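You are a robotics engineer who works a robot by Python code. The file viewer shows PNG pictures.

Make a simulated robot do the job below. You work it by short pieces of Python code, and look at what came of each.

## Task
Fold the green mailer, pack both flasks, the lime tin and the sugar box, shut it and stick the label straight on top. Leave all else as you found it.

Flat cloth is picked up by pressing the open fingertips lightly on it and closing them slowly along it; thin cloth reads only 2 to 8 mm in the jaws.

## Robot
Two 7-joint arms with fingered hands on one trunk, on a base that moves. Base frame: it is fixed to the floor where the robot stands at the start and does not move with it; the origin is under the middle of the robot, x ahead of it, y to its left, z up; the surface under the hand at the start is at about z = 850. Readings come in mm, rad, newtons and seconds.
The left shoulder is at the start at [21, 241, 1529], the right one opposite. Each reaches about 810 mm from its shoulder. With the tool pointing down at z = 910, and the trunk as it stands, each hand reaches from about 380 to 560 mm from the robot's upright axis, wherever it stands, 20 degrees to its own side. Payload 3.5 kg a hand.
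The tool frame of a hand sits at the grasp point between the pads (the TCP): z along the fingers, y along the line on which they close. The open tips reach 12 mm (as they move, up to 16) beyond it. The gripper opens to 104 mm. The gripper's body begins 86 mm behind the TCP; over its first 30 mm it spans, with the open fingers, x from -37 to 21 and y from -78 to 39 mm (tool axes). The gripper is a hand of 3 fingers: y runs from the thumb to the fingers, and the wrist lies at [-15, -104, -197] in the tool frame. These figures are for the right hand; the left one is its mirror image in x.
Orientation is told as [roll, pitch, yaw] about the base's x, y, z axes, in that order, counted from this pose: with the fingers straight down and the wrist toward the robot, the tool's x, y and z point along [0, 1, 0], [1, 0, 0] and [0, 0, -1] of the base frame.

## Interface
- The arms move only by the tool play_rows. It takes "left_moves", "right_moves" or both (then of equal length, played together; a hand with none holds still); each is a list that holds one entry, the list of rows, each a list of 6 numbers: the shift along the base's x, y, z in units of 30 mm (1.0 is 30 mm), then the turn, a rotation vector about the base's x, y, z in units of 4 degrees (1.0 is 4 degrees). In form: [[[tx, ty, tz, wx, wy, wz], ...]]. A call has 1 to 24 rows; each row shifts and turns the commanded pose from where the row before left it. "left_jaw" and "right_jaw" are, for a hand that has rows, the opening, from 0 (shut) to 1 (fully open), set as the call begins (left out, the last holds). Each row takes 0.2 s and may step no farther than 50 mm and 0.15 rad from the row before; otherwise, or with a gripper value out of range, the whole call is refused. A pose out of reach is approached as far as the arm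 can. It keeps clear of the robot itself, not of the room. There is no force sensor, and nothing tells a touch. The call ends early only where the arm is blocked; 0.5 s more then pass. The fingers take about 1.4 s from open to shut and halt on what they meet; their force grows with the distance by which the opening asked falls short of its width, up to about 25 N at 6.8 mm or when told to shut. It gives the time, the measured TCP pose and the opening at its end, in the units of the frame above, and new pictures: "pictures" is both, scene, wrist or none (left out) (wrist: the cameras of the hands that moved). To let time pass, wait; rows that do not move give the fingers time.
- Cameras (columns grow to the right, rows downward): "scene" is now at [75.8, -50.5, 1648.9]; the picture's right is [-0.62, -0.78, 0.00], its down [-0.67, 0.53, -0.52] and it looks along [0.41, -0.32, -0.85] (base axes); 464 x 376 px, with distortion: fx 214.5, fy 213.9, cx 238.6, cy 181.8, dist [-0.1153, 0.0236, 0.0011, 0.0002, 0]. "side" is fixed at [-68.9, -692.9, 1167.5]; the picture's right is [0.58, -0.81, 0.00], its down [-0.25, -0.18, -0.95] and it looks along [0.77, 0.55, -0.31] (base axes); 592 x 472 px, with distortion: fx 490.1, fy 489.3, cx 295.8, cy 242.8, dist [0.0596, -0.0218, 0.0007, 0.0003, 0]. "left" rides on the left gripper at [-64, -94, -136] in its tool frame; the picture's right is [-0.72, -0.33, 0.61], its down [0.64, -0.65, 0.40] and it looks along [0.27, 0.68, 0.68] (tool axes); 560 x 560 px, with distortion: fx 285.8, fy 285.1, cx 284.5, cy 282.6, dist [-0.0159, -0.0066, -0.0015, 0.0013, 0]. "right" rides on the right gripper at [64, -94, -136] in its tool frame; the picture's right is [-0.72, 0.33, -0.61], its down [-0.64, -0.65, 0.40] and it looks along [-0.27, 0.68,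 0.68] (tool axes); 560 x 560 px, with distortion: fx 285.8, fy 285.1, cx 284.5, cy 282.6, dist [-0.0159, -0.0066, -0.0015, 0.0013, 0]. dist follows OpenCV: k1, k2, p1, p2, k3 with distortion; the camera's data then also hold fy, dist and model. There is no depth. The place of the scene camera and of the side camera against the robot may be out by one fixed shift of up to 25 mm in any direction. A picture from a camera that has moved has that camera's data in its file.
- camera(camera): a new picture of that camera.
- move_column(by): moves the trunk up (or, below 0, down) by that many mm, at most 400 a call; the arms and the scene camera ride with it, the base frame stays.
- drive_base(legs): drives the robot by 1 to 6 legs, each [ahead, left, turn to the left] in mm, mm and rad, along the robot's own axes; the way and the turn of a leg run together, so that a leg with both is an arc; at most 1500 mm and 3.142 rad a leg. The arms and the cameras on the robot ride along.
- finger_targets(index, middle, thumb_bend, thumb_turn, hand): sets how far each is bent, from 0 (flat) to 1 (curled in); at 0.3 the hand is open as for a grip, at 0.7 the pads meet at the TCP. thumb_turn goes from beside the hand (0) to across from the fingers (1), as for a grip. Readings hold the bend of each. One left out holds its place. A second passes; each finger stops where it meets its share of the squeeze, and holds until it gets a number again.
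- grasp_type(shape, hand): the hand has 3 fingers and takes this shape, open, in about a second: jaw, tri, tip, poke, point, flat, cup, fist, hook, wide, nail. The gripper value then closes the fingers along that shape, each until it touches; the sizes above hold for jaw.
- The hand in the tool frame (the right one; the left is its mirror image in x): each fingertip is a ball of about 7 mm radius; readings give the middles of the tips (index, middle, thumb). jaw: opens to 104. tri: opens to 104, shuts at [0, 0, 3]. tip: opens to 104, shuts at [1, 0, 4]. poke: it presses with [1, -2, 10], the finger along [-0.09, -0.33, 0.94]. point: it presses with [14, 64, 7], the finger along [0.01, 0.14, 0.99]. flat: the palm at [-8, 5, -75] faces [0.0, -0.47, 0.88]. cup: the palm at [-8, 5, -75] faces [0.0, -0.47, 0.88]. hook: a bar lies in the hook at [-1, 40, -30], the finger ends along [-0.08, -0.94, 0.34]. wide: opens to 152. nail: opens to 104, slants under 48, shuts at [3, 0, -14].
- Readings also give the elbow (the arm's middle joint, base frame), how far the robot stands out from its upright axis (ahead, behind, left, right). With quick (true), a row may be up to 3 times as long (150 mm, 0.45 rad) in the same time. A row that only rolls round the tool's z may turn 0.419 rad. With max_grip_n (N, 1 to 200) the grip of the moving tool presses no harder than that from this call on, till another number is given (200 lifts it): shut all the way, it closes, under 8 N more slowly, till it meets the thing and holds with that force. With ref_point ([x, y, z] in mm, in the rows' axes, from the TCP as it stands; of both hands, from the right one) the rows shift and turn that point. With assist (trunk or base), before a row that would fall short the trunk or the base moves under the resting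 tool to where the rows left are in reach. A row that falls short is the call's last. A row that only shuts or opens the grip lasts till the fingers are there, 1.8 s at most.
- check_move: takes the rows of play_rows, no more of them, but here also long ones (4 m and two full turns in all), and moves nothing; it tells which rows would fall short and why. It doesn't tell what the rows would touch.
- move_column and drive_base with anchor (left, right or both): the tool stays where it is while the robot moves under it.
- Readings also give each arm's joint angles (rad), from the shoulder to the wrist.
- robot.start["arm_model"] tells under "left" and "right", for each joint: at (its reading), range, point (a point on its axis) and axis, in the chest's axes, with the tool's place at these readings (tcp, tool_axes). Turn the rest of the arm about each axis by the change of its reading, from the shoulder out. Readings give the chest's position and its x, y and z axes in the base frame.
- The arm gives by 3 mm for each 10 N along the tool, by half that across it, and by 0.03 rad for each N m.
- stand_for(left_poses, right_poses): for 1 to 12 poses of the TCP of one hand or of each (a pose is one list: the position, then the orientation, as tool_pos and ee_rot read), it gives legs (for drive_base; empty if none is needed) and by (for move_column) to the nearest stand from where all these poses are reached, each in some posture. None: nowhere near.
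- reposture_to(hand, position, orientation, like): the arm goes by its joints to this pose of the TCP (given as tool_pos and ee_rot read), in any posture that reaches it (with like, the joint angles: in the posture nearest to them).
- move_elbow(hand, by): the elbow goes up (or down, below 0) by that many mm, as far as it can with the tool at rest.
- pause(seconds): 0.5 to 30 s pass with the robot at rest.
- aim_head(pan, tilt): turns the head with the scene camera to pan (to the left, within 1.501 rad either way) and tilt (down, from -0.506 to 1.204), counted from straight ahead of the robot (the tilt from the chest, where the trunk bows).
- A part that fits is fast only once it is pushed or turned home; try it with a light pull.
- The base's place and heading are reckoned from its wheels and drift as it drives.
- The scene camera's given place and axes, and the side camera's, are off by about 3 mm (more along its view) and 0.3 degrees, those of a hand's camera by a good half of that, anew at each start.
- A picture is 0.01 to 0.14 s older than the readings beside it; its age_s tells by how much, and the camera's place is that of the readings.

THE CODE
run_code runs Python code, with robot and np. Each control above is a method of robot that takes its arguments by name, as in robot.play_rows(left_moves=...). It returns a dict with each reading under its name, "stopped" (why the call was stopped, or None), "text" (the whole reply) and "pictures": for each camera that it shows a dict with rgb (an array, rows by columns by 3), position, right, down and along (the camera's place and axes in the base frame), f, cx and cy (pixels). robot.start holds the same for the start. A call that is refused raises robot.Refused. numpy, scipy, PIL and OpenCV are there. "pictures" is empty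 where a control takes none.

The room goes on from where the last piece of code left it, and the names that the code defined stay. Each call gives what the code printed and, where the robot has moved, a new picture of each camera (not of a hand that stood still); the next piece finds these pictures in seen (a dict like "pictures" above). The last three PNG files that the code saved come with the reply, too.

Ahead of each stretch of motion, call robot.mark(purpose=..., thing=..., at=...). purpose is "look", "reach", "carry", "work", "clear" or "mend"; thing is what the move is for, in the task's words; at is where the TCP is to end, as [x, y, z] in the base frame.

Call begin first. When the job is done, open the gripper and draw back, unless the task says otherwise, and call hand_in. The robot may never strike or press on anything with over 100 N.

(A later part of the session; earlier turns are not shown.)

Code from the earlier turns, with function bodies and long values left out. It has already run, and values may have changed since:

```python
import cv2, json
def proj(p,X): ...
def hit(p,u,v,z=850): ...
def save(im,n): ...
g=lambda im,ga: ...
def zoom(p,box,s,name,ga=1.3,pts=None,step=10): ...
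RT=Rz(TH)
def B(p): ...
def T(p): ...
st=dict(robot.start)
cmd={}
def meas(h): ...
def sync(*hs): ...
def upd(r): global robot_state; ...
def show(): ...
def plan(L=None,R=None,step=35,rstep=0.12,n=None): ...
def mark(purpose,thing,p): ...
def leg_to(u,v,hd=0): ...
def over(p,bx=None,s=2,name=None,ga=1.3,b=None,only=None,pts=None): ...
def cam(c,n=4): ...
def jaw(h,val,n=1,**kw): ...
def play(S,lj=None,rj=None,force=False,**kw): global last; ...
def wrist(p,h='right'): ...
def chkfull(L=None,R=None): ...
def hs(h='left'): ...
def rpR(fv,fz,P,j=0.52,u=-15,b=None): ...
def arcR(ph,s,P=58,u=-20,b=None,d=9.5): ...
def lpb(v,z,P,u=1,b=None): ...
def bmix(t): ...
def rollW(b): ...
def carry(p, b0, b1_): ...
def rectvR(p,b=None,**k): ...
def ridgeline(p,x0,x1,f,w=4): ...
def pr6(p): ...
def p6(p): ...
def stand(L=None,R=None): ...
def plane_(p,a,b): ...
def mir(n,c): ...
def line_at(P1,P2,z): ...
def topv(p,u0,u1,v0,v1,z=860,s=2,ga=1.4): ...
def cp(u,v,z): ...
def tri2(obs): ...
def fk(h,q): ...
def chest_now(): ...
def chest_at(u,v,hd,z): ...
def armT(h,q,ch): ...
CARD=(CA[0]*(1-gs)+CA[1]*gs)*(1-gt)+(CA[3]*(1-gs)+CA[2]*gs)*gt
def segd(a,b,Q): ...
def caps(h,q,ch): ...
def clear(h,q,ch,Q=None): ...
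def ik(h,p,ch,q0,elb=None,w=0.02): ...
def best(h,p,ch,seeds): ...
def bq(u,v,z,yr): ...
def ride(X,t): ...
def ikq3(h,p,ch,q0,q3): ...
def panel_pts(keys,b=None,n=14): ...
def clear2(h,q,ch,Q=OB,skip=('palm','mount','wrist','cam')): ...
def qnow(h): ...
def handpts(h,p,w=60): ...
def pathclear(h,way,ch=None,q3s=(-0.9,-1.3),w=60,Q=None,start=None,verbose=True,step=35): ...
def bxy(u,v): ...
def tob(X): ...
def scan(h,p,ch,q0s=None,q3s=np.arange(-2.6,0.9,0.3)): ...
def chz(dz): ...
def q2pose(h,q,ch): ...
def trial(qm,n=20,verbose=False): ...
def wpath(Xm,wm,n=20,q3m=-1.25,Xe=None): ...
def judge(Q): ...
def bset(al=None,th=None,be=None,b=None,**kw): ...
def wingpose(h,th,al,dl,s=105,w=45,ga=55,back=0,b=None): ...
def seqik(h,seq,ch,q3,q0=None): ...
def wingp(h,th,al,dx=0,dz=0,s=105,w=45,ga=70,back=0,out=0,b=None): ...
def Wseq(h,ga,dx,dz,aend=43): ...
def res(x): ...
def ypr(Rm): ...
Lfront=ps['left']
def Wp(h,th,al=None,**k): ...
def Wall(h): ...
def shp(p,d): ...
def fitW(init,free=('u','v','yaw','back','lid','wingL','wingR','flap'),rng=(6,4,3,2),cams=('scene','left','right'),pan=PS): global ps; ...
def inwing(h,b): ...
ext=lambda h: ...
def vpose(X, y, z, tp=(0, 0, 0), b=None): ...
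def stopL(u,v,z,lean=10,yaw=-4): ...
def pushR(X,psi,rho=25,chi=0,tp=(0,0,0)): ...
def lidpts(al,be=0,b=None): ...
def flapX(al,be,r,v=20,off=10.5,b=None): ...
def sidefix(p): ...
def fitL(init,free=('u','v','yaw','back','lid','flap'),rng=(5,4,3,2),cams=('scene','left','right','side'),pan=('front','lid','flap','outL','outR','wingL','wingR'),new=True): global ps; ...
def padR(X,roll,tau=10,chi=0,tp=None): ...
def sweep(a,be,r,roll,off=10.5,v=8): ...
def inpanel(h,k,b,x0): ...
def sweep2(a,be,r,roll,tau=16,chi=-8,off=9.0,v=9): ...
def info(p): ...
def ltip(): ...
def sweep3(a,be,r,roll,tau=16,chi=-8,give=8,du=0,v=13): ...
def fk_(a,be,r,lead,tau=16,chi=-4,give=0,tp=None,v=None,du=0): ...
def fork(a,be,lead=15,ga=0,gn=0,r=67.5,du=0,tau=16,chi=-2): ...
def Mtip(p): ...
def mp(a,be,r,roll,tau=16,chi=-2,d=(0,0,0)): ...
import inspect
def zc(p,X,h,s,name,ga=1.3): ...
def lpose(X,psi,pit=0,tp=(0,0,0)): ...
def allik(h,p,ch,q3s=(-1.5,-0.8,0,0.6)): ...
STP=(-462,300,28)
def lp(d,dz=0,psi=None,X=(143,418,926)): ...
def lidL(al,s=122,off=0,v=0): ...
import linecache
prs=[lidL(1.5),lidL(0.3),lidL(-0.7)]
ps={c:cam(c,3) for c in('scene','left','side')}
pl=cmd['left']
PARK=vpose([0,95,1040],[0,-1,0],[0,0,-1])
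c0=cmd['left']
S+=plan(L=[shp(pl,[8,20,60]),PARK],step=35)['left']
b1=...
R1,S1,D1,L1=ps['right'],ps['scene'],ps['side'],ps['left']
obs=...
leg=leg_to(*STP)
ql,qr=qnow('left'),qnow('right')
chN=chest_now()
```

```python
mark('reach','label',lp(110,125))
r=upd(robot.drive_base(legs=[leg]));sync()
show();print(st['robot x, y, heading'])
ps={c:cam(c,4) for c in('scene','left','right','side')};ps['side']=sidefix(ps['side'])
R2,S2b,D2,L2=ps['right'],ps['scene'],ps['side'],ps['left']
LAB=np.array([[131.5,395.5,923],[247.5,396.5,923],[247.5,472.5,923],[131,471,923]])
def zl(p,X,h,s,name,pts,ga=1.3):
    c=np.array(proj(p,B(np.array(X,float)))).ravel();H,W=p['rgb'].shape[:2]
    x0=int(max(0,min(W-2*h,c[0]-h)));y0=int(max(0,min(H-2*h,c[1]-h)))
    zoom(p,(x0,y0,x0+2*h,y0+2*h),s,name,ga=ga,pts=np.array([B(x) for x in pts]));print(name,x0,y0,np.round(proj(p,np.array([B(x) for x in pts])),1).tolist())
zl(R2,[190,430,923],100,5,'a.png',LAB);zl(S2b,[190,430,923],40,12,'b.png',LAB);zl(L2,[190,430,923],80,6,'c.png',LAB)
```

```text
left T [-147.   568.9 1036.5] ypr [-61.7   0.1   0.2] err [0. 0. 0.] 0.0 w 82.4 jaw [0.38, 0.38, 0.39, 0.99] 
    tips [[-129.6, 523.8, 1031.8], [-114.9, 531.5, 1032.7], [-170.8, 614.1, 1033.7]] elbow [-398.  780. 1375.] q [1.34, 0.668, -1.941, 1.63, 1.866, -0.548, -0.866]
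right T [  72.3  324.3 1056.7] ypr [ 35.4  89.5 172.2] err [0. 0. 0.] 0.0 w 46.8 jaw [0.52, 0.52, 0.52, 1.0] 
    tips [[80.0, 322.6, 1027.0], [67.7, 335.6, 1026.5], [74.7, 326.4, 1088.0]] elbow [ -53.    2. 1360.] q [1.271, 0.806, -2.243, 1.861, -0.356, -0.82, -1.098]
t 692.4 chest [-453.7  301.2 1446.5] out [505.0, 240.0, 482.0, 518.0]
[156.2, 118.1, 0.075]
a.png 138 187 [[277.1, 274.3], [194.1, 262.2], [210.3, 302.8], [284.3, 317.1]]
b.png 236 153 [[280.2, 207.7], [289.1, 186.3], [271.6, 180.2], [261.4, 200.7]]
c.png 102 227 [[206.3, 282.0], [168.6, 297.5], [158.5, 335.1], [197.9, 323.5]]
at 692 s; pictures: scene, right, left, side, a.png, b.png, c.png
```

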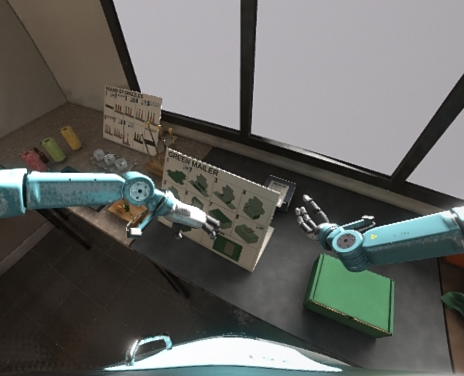

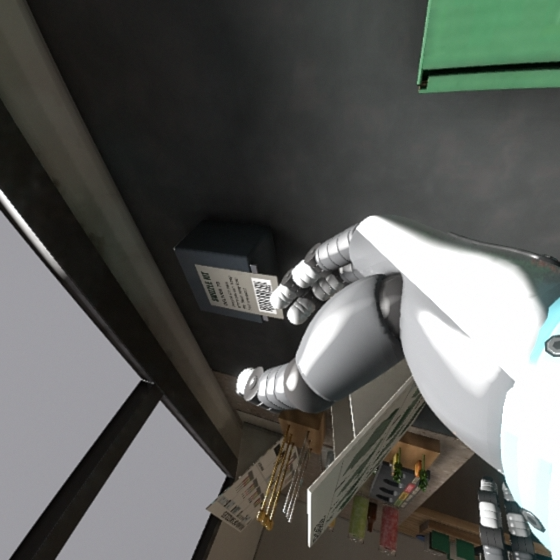

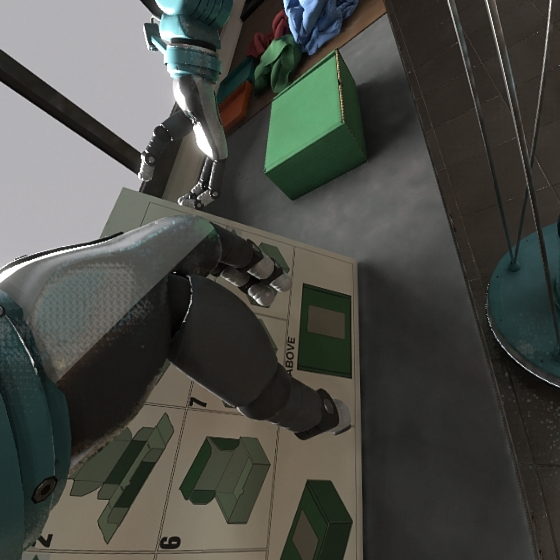

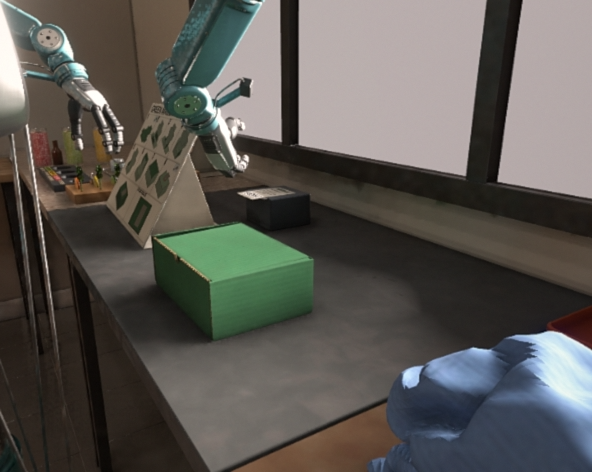

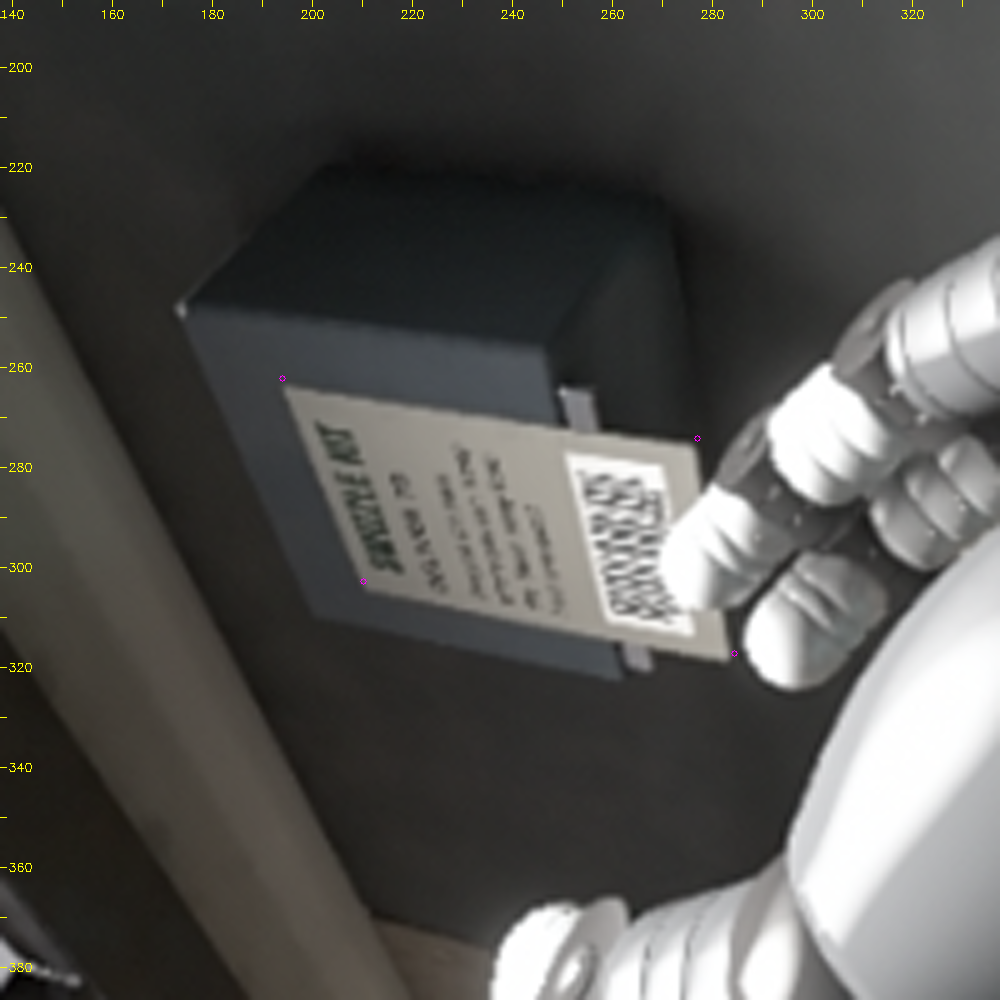

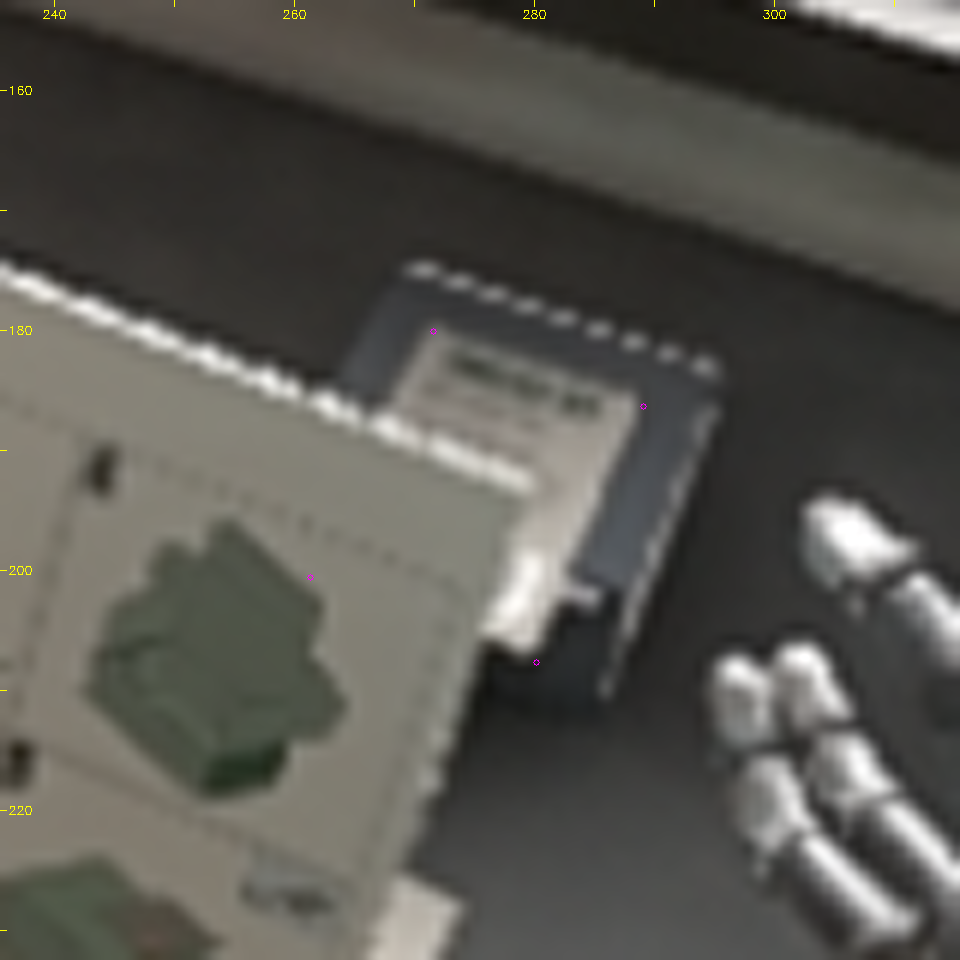

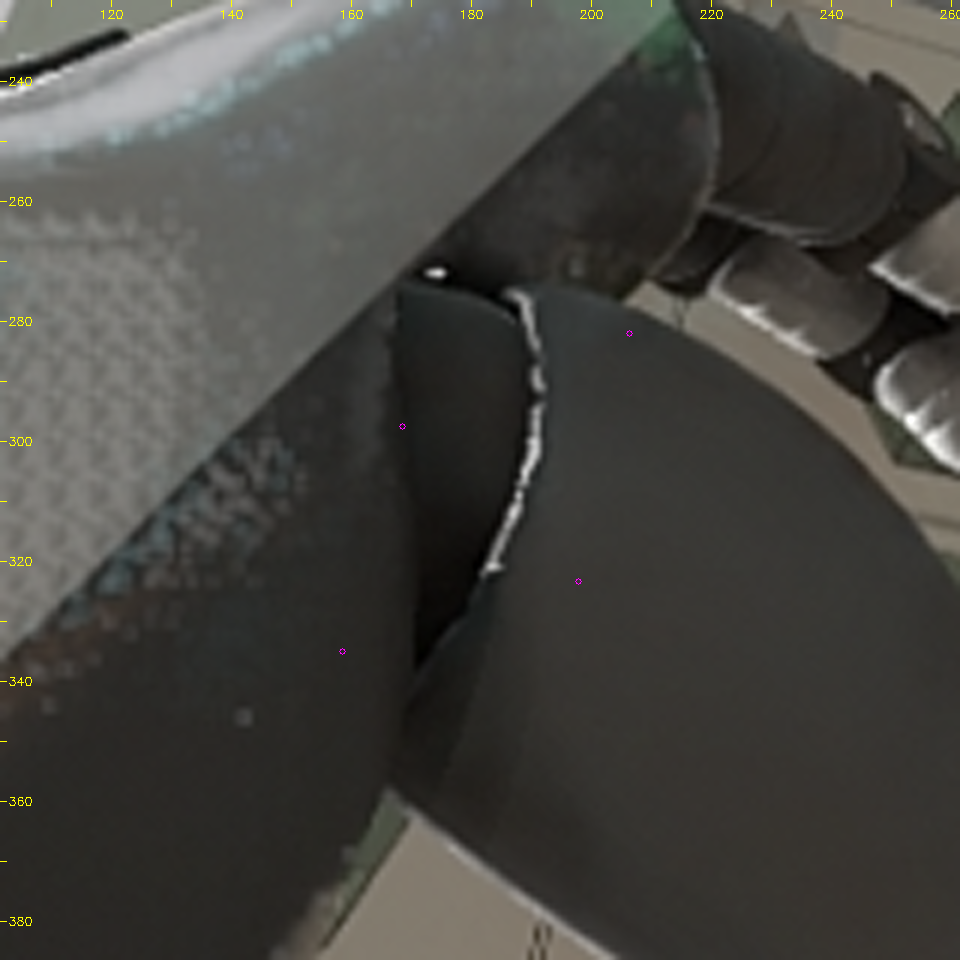

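```python
c4=np.array([[-108,400,851],[-86,814,851],[60,833,1107],[50,404,1100]],float)
O=c4[0];ex=(c4[1]-c4[0]);ex/=np.linalg.norm(ex);ey=c4[3]-c4[0];ey-=ex*(ey@ex);ey/=np.linalg.norm(ey)
s=3;A_,B_=np.meshgrid(np.arange(430,-10,-1/s),np.arange(130,-10,-1/s))
P=O+A_[...,None]*ex+B_[...,None]*ey
Pb=(P.reshape(-1,3)-T(np.zeros(3)))@RT.T
print(np.abs(Pb[0]-B(P[0,0])).max())
uv=proj(L2,Pb).reshape(*A_.shape,2).astype(np.float32)
save(g(cv2.remap(L2['rgb'],uv[...,0],uv[...,1],cv2.INTER_CUBIC),1.4),'a.png')
cR2={'FR':(276.9,275.6),'BR':(193.9,263.6),'BL':(210.3,304.0),'FL':(283.6,318.8),'bar':(256.3,264.0),'bar0':(249.3,264.0),'disp':(246.5,256)}
for k,a in cR2.items(): print(k,[np.round(T(hit(R2,*a,z)),1).tolist() for z in(920,923,926)])
print(np.round(T(hit(R2,270.5,226.5,850)),1))
```

```text
0.0
FR [[944.6, -62.6, 69.0], [943.1, -65.5, 72.0], [941.5, -68.3, 75.0]]
BR [[1062.8, -61.2, 69.0], [1059.8, -64.1, 72.0], [1056.7, -66.9, 75.0]]
BL [[1062.5, 16.1, 69.0], [1059.5, 12.2, 72.0], [1056.5, 8.4, 75.0]]
FL [[945.0, 15.6, 69.0], [943.5, 11.8, 72.0], [942.0, 7.9, 75.0]]
bar [[968.9, -76.1, 69.0], [967.1, -78.8, 72.0], [965.3, -81.4, 75.0]]
bar0 [[978.5, -74.6, 69.0], [976.5, -77.2, 72.0], [974.6, -79.9, 75.0]]
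disp [[979.7, -86.3, 69.0], [977.7, -88.8, 72.0], [975.8, -91.3, 75.0]]
[977.5 -84.2  -1. ]
at 692 s; pictures: a.png
```

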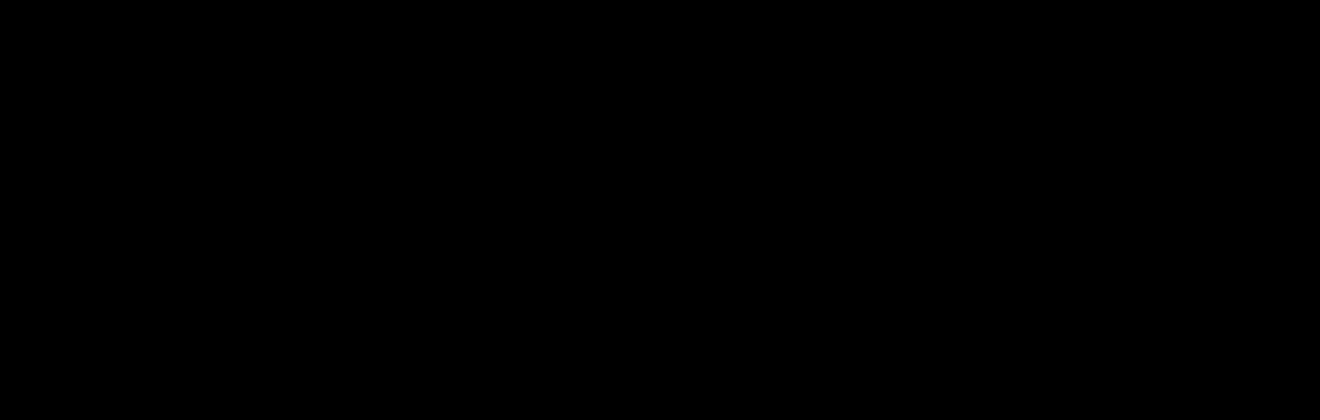

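```python
import re
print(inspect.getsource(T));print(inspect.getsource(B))
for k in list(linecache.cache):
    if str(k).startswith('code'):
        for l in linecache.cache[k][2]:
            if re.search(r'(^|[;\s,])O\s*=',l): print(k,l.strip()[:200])
import types
used=set()
for n,f in list(globals().items()):
    if isinstance(f,types.FunctionType):
        def names(c):
            s_=set(c.co_names)
            for k in c.co_consts:
                if isinstance(k,types.CodeType): s_|=names(k)
            return s_
        used|={x for x in names(f.__code__) if x in globals() and not isinstance(globals()[x],(types.FunctionType,types.ModuleType,type))}
print(sorted(used))
```

```text
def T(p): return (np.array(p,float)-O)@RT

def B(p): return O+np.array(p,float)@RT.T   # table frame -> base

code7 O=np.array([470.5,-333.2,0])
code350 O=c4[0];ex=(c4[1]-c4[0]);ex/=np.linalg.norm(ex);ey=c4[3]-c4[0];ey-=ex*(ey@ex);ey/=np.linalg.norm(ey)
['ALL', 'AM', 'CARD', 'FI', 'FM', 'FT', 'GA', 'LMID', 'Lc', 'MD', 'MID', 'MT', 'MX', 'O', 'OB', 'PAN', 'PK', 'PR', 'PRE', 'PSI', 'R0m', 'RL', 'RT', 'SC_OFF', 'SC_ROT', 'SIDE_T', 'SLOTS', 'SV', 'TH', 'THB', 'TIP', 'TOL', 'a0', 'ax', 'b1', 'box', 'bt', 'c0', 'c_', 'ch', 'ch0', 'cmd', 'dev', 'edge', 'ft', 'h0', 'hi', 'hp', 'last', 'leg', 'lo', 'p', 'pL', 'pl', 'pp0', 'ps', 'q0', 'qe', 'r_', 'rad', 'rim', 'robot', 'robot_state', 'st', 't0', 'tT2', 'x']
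at 692 s; pictures: none, as the robot has not moved
```

```python
O=np.array([470.5,-333.2,0])
def cardview(p,name):
    c4=np.array([[-108,400,851],[-86,814,851],[60,833,1107],[50,404,1100]],float)
    o=c4[0];e1=(c4[1]-c4[0]);e1/=np.linalg.norm(e1);e2=c4[3]-c4[0];e2-=e1*(e2@e1);e2/=np.linalg.norm(e2)
    s=3;A1,B1=np.meshgrid(np.arange(430,-10,-1/s),np.arange(160,-10,-1/s))
    P=o+A1[...,None]*e1+B1[...,None]*e2
    uv=proj(p,B(P.reshape(-1,3))).reshape(*A1.shape,2).astype(np.float32)
    save(g(cv2.remap(p['rgb'],uv[...,0],uv[...,1],cv2.INTER_CUBIC),1.4),name)
cardview(L2,'a.png')
for k,a in cR2.items(): print(k,[np.round(T(hit(R2,*a,z)),1).tolist() for z in(920,923,926)])
print(np.round(T(hit(R2,270.5,226.5,850)),1));show()
```

```text
code3:6: RuntimeWarning: invalid value encountered in power
  g=lambda im,ga:(255*(im/255.)**(1/ga)).astype(np.uint8)
FR [[133.5, 400.5, 920.0], [132.0, 397.6, 923.0], [130.5, 394.8, 926.0]]
BR [[251.8, 401.9, 920.0], [248.7, 399.0, 923.0], [245.7, 396.2, 926.0]]
BL [[251.5, 479.2, 920.0], [248.5, 475.3, 923.0], [245.4, 471.5, 926.0]]
FL [[134.0, 478.7, 920.0], [132.5, 474.9, 923.0], [131.0, 471.0, 926.0]]
bar [[157.9, 387.0, 920.0], [156.1, 384.3, 923.0], [154.3, 381.7, 926.0]]
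bar0 [[167.4, 388.5, 920.0], [165.5, 385.9, 923.0], [163.5, 383.2, 926.0]]
disp [[168.6, 376.8, 920.0], [166.7, 374.3, 923.0], [164.7, 371.8, 926.0]]
[166.5 378.9 850. ]
left T [-147.   568.9 1036.5] ypr [-61.7   0.1   0.2] err [0. 0. 0.] 0.0 w 82.4 jaw [0.38, 0.38, 0.39, 0.99] 
    tips [[-129.6, 523.8, 1031.8], [-114.9, 531.5, 1032.7], [-170.8, 614.1, 1033.7]] elbow [-398.  780. 1375.] q [1.34, 0.668, -1.941, 1.63, 1.866, -0.548, -0.866]
right T [  72.3  324.3 1056.7] ypr [ 35.4  89.5 172.2] err [0. 0. 0.] 0.0 w 46.8 jaw [0.52, 0.52, 0.52, 1.0] 
    tips [[80.0, 322.6, 1027.0], [67.7, 335.6, 1026.5], [74.7, 326.4, 1088.0]] elbow [ -53.    2. 1360.] q [1.271, 0.806, -2.243, 1.861, -0.356, -0.82, -1.098]
t 692.4 chest [-453.7  301.2 1446.5] out [505.0, 240.0, 482.0, 518.0]
at 692 s; pictures: a.png
```

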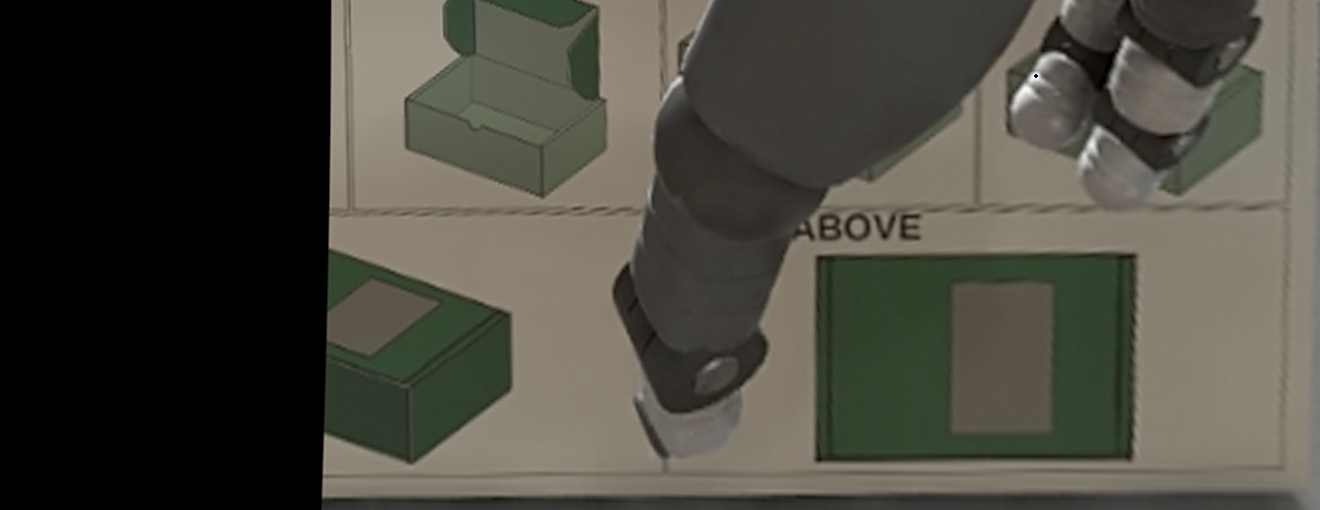

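```python
PSI=35;XG=np.array([140.5,410,923.5]);chP=chest_now()
pre=lp(42,0,X=XG);way=[lp(75,50,X=XG,psi=38),pre]
q=qnow('right')
for p in way+[lp(0,X=XG)]:
    q,e=ikq3('right',p,chP,q,-1.9);print(round(e),np.round(q,2),clear('right',q,chP),np.round(T(p[0])),np.round(wrist(p)))
print(np.round(proj(R2,B(np.array([[50,404,1100],[-108,400,851],[60,833,1107]],float))),1))
S=plan(R=way,step=30)['right'];print(len(S),chkfull(R=S+[lp(0,X=XG)]))
mark('reach','label',lp(0,X=XG))
r=play({'right':S});show()
ps={c:cam(c,4) for c in('scene','right','side')};R3=ps['right']
LAB=np.array([[131.5,397,924],[247.5,398,924],[247.5,474,924],[132,473.5,924]])
zl(R3,[180,430,923],140,4,'a.png',LAB);zl(ps['side'],[150,410,923],50,10,'b.png',LAB,1.5)
```

```text
0 [ 0.89  0.59 -1.9   1.46 -0.38 -0.77 -1.18] (63, 'mount') [ 81. 364. 974.] [ -83.  254. 1078.]
0 [ 0.83  0.38 -1.9   1.05 -0.43 -0.65 -1.03] (40, 'mount') [106. 386. 924.] [ -64.  285. 1028.]
0 [ 0.85  0.25 -1.9   0.79 -0.42 -0.5  -0.98] (30, 'mount') [141. 410. 924.] [ -29.  309. 1028.]
[[298.7 466. ]
 [505.3 266.4]
 [309.9 543.7]]
6 every row is in reach
left T [-146.8  568.5 1036.8] ypr [-61.7   0.1   0.2] err [ 0.3 -0.4  0.3] 0.0 w 82.4 jaw [0.38, 0.38, 0.39, 0.99] 
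    tips [[-129.3, 523.4, 1032.1], [-114.6, 531.1, 1033.0], [-170.5, 613.7, 1034.0]] elbow [-399.  780. 1373.] q [1.339, 0.667, -1.941, 1.628, 1.866, -0.548, -0.867]
right T [107.9 385.1 921.7] ypr [135.   89.7 -80. ] err [ 1.8 -0.8 -1.8] 0.3 w 46.9 jaw [0.52, 0.52, 0.52, 1.0] 
    tips [[115.0, 382.3, 892.0], [104.6, 396.9, 891.6], [111.0, 386.8, 953.0]] elbow [-100.  118. 1249.] q [0.894, 0.349, -2.046, 1.035, -0.405, -0.663, -0.906]
t 694.1 chest [-454.4  299.9 1446.9] out [562.0, 240.0, 480.0, 396.0]
a.png 67 223 [[244.8, 347.3], [126.1, 330.2], [170.1, 379.5], [274.1, 403.1]]
b.png 205 146 [[250.8, 198.6], [295.3, 192.6], [278.6, 187.0], [235.7, 192.3]]
at 694 s; pictures: scene, right, side, a.png, b.png
```

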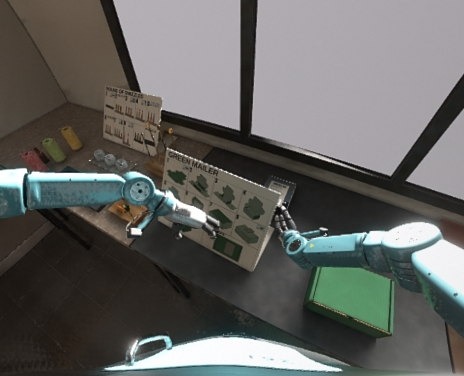

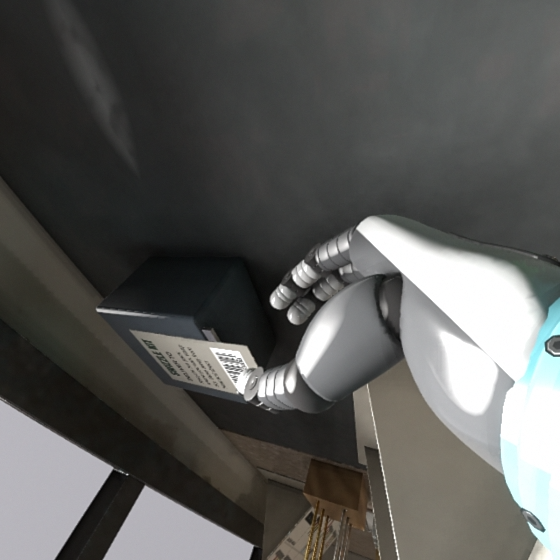

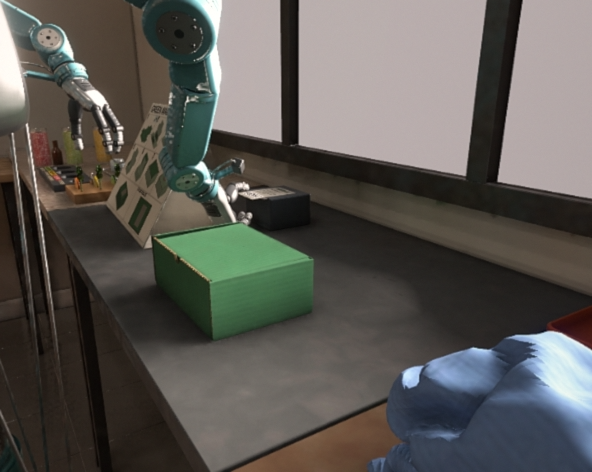

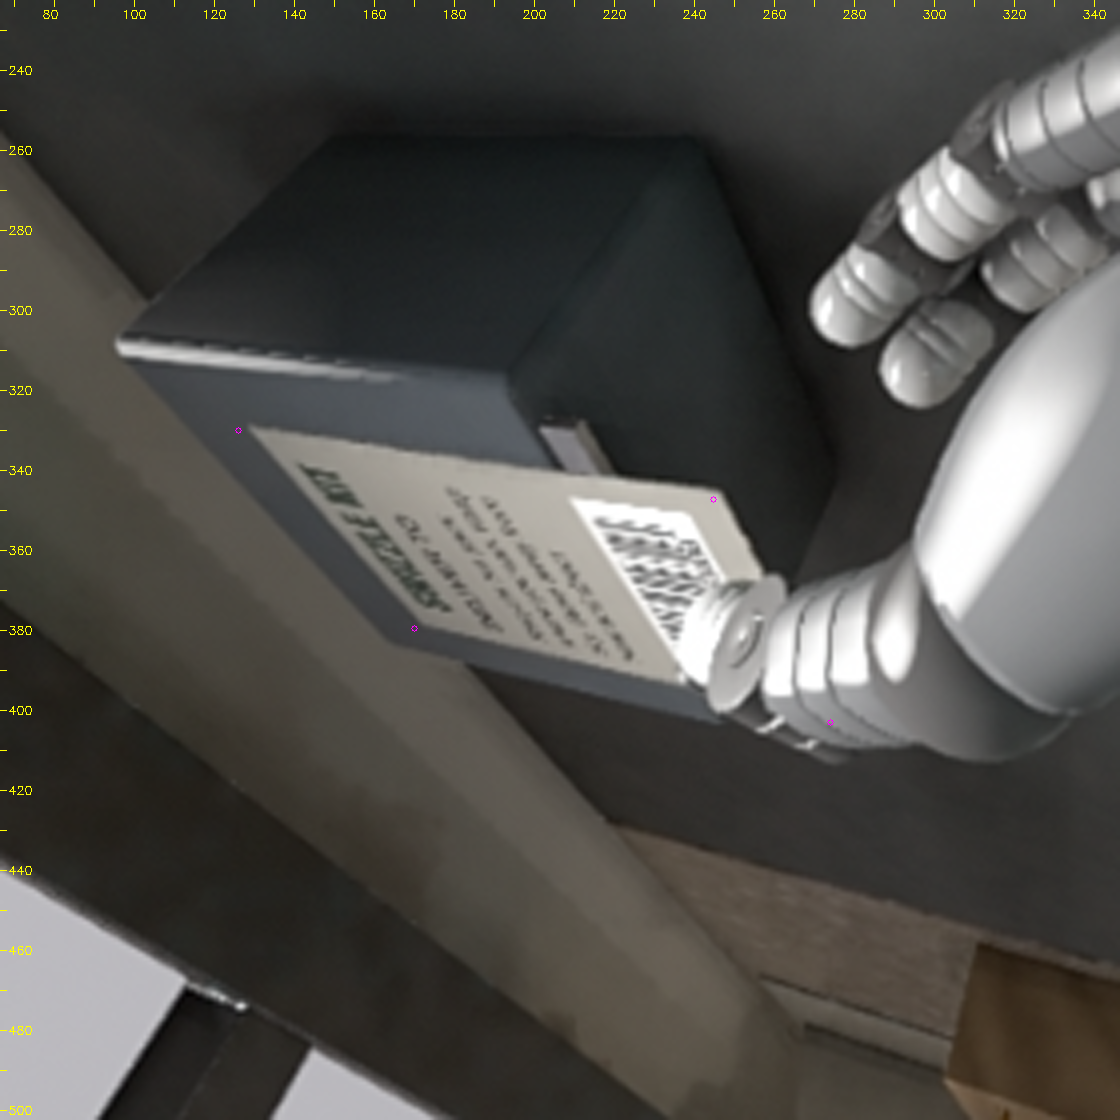

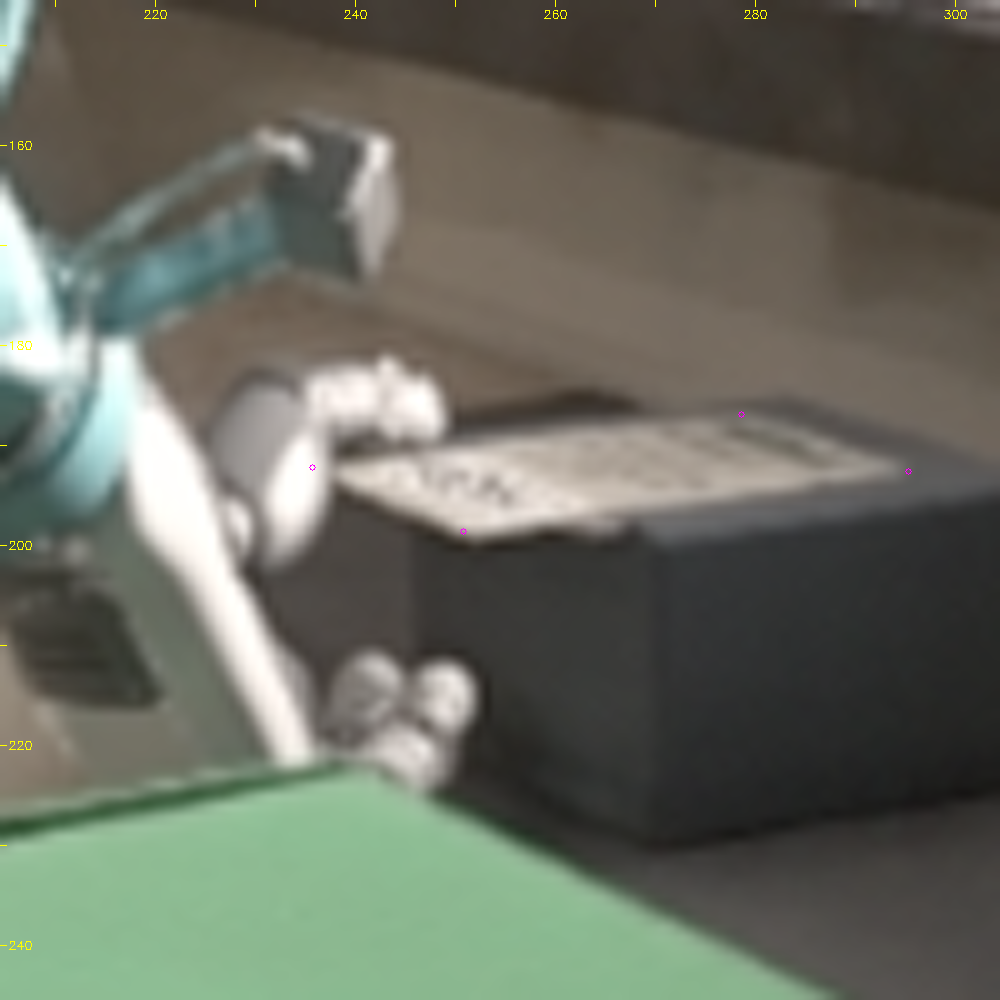

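```python
cR3={'FR':(246.8,345.2),'BR':(128.5,328.7),'BL':(171.2,378.2),'bar':(212.5,327.8)}
for k in cR3: print(k,tri2([(R2,*cR2[k]),(R3,*cR3[k])]))
print('card top',tri2([(R2,309,489),(S2b,280,193)]))
print('card bottom',np.round(T(hit(S2b,252,272,851))),np.round(T(hit(L2,357,258,851))),'base',np.round(T(hit(S2b,274,228,853))))
zoom(R3,(300,360,560,560),4,'a.png');zoom(ps['scene'],(230,170,350,290),8,'b.png')
```

```text
FR (array([133.8, 401.2, 919.4]), [[0.0, 0.1], [-0.1, -0.1]])
BR (array([252. , 402. , 919.7]), [[-0.1, -0.1], [0.1, 0.2]])
BL (array([250.6, 477.7, 921. ]), [[-0.1, -0.1], [0.1, 0.2]])
bar (array([160.7, 391.4, 915.3]), [[0.1, 0.2], [-0.2, -0.3]])
card top (array([  40. ,  396. , 1112.9]), [[-2.1, 1.0], [-0.2, 0.5]])
card bottom [-108.  401.  851.] [-112.  394.  851.] base [ 82. 392. 853.]
at 694 s; pictures: a.png, b.png
```

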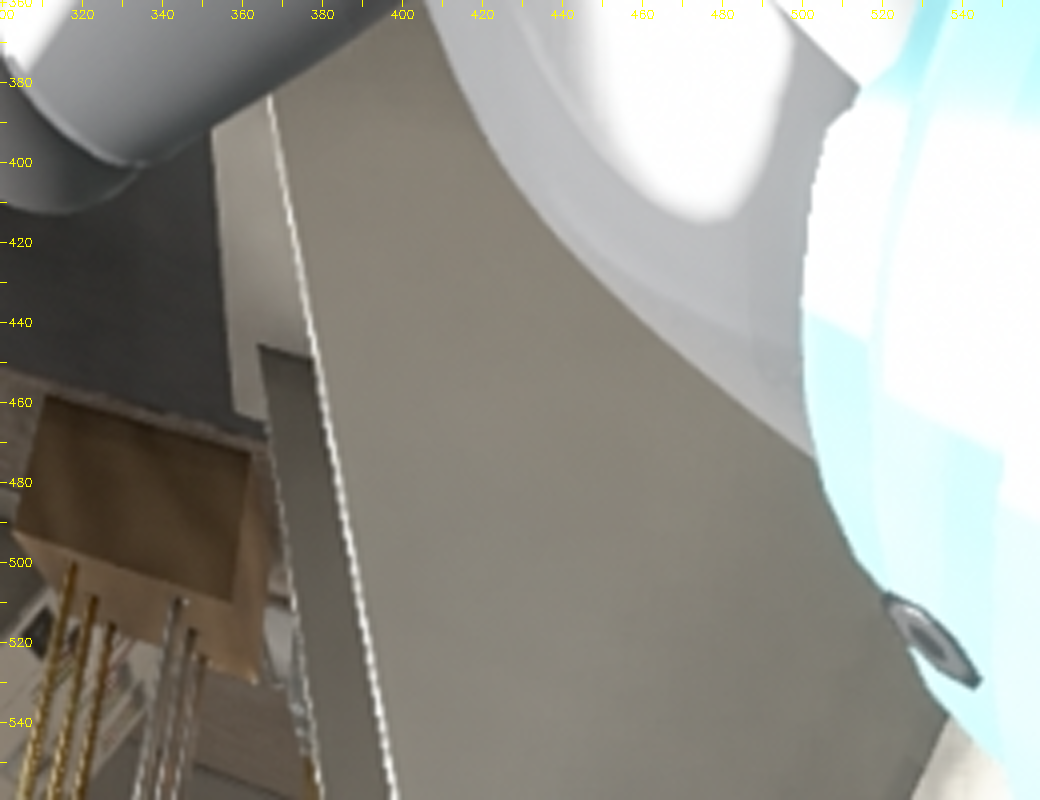

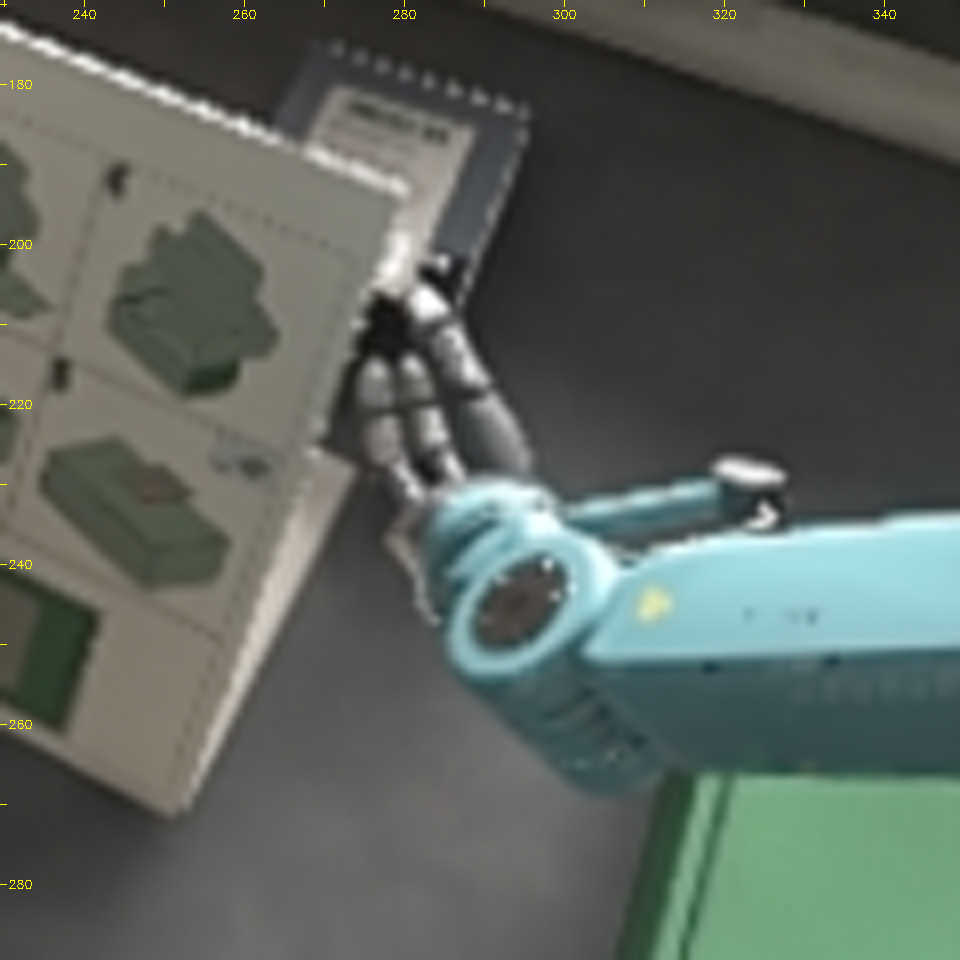

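```python
XG=np.array([141.2,415,921.6])
way=[lp(28,X=XG),lp(15,X=XG),lp(6,X=XG),lp(0,X=XG)]
mark('reach','label',way[-1])
r=play({'right':way});show()
ps={c:cam(c,4) for c in('right','side')};R4=ps['right']
LAB=np.array([[133.8,401.2,920],[252,402,920],[250.6,477.7,920],[133,477,920]])
m=meas('right');tips=[T(m[0]+m[1]@np.array(x)) for x in st['right_fingertips']]
zl(R4,[150,420,923],110,5,'a.png',list(LAB)+tips);zl(ps['side'],[150,410,923],40,12,'b.png',list(LAB)+tips,1.5)
```

```text
left T [-147.3  568.  1037.4] ypr [-61.7   0.1   0.2] err [-0.3 -1.   0.9] 0.0 w 82.4 jaw [0.38, 0.38, 0.39, 0.99] 
    tips [[-129.8, 522.9, 1032.7], [-115.1, 530.6, 1033.6], [-171.0, 613.1, 1034.6]] elbow [-399.  780. 1373.] q [1.339, 0.667, -1.941, 1.627, 1.866, -0.548, -0.867]
right T [141.9 413.4 920.6] ypr [152.1  89.7 -63. ] err [ 0.7 -1.6 -1. ] 0.4 w 46.9 jaw [0.52, 0.52, 0.52, 1.0] 
    tips [[148.9, 410.5, 890.9], [138.5, 425.1, 890.4], [145.0, 415.1, 951.9]] elbow [-115.  160. 1243.] q [0.881, 0.206, -2.012, 0.73, -0.407, -0.482, -0.878]
t 695.3 chest [-454.5  299.7 1446.8] out [605.0, 240.0, 480.0, 351.0]
a.png 153 236 [[281.6, 325.3], [136.3, 310.7], [184.0, 369.0], [307.8, 393.4], [278.7, 299.9], [297.6, 315.3], [249.7, 384.7]]
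b.png 215 156 [[250.9, 199.9], [296.0, 193.8], [279.0, 188.2], [235.5, 193.7], [255.4, 211.0], [248.3, 210.4], [252.2, 184.1]]
at 695 s; pictures: scene, right, side, a.png, b.png
```

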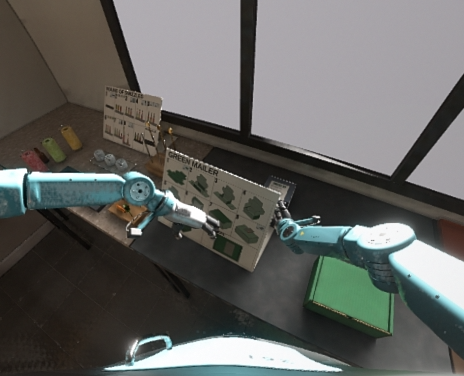

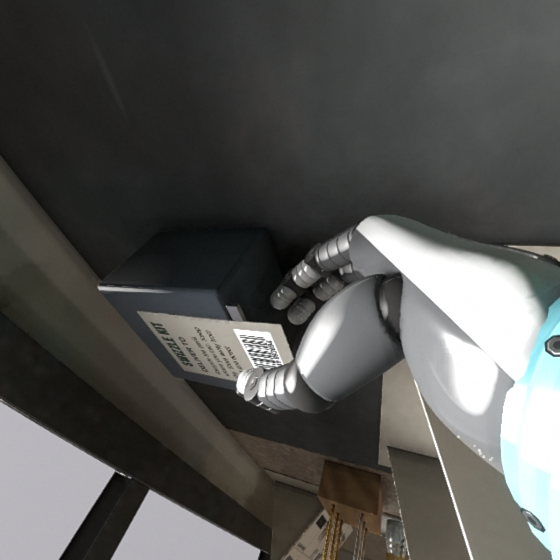

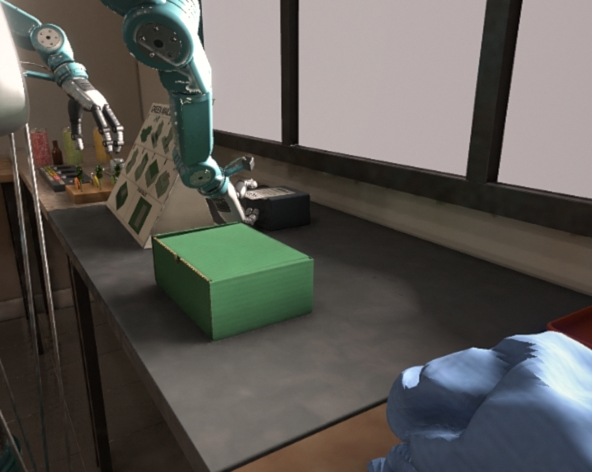

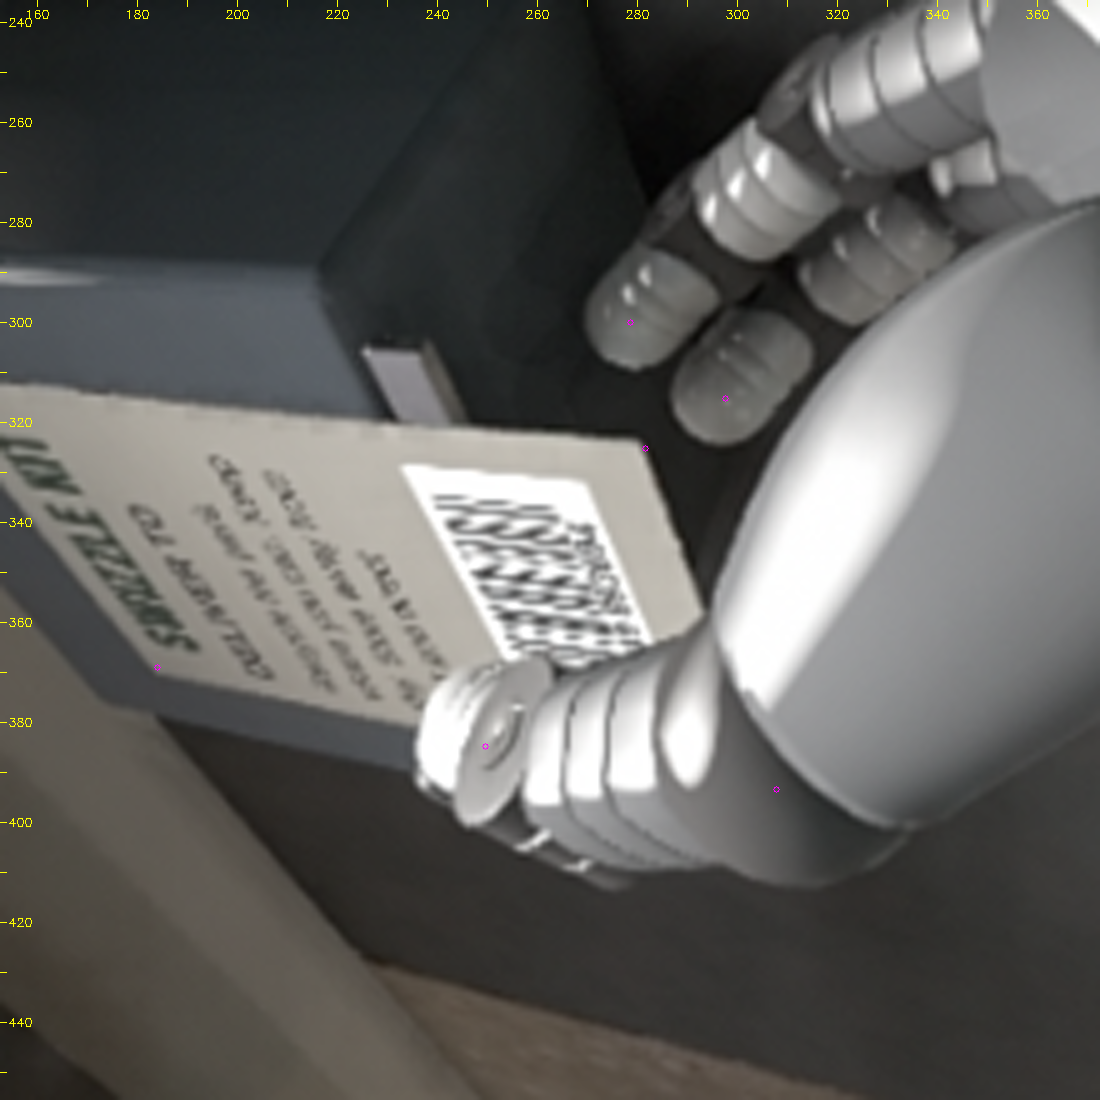

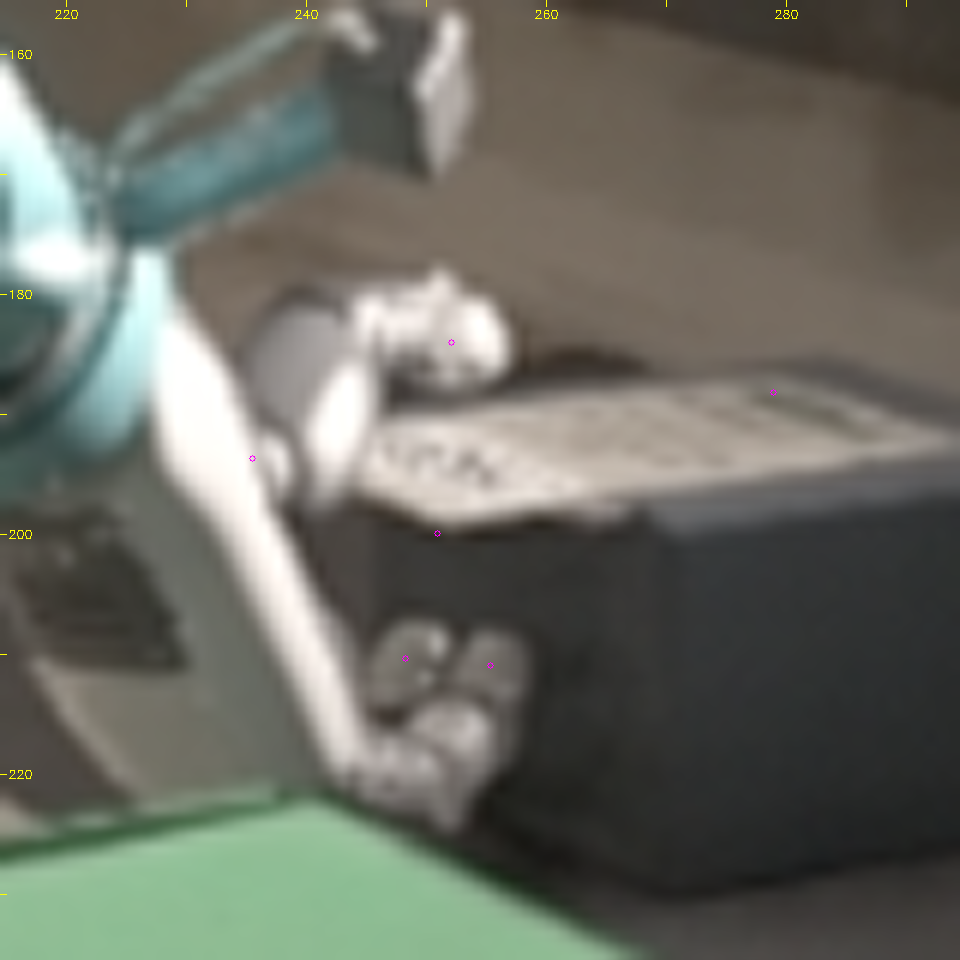

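```python
print(tri2([(R2,*cR2['FR']),(R3,*cR3['FR']),(R4,280.7,323.3)]))
mark('reach','label',cmd['right'])
r=jaw('right',0.0,1,max_grip_n=15);hs('right');print(st['right_width'],st['t'])
ps={c:cam(c,4) for c in('right','side')};R5=ps['right']
m=meas('right');tips=[T(m[0]+m[1]@np.array(x)) for x in st['right_fingertips']]
zl(R5,[170,420,923],110,5,'a.png',list(LAB)+tips);zl(ps['side'],[170,410,923],40,12,'b.png',list(LAB)+tips,1.5)
```

```text
(array([134.3, 401.4, 919. ]), [[-0.2, -0.1], [-0.4, -0.5], [0.8, 0.7]])
right TCP box [207.5 309.9  70.1] err [-0.  -2.4  0. ] ang 0.3 bend [0.72, 0.71, 0.69, 1.0] w 0.4
Traceback (most recent call last):
  File "code356", line 3, in <module>
    r=jaw('right',0.0,1,max_grip_n=15);hs('right');print(st['right_width'],st['t'])
                                       ~~^^^^^^^^^
  File "code172", line 4, in hs
    print('   tips box',[tobb(t,box).round(1).tolist() for t in tips(h)],'tool',st[h+'_fingertips'])
                                                                ~~~~^^^
TypeError: 'list' object is not callable
at 698 s; pictures: scene, right, side
```

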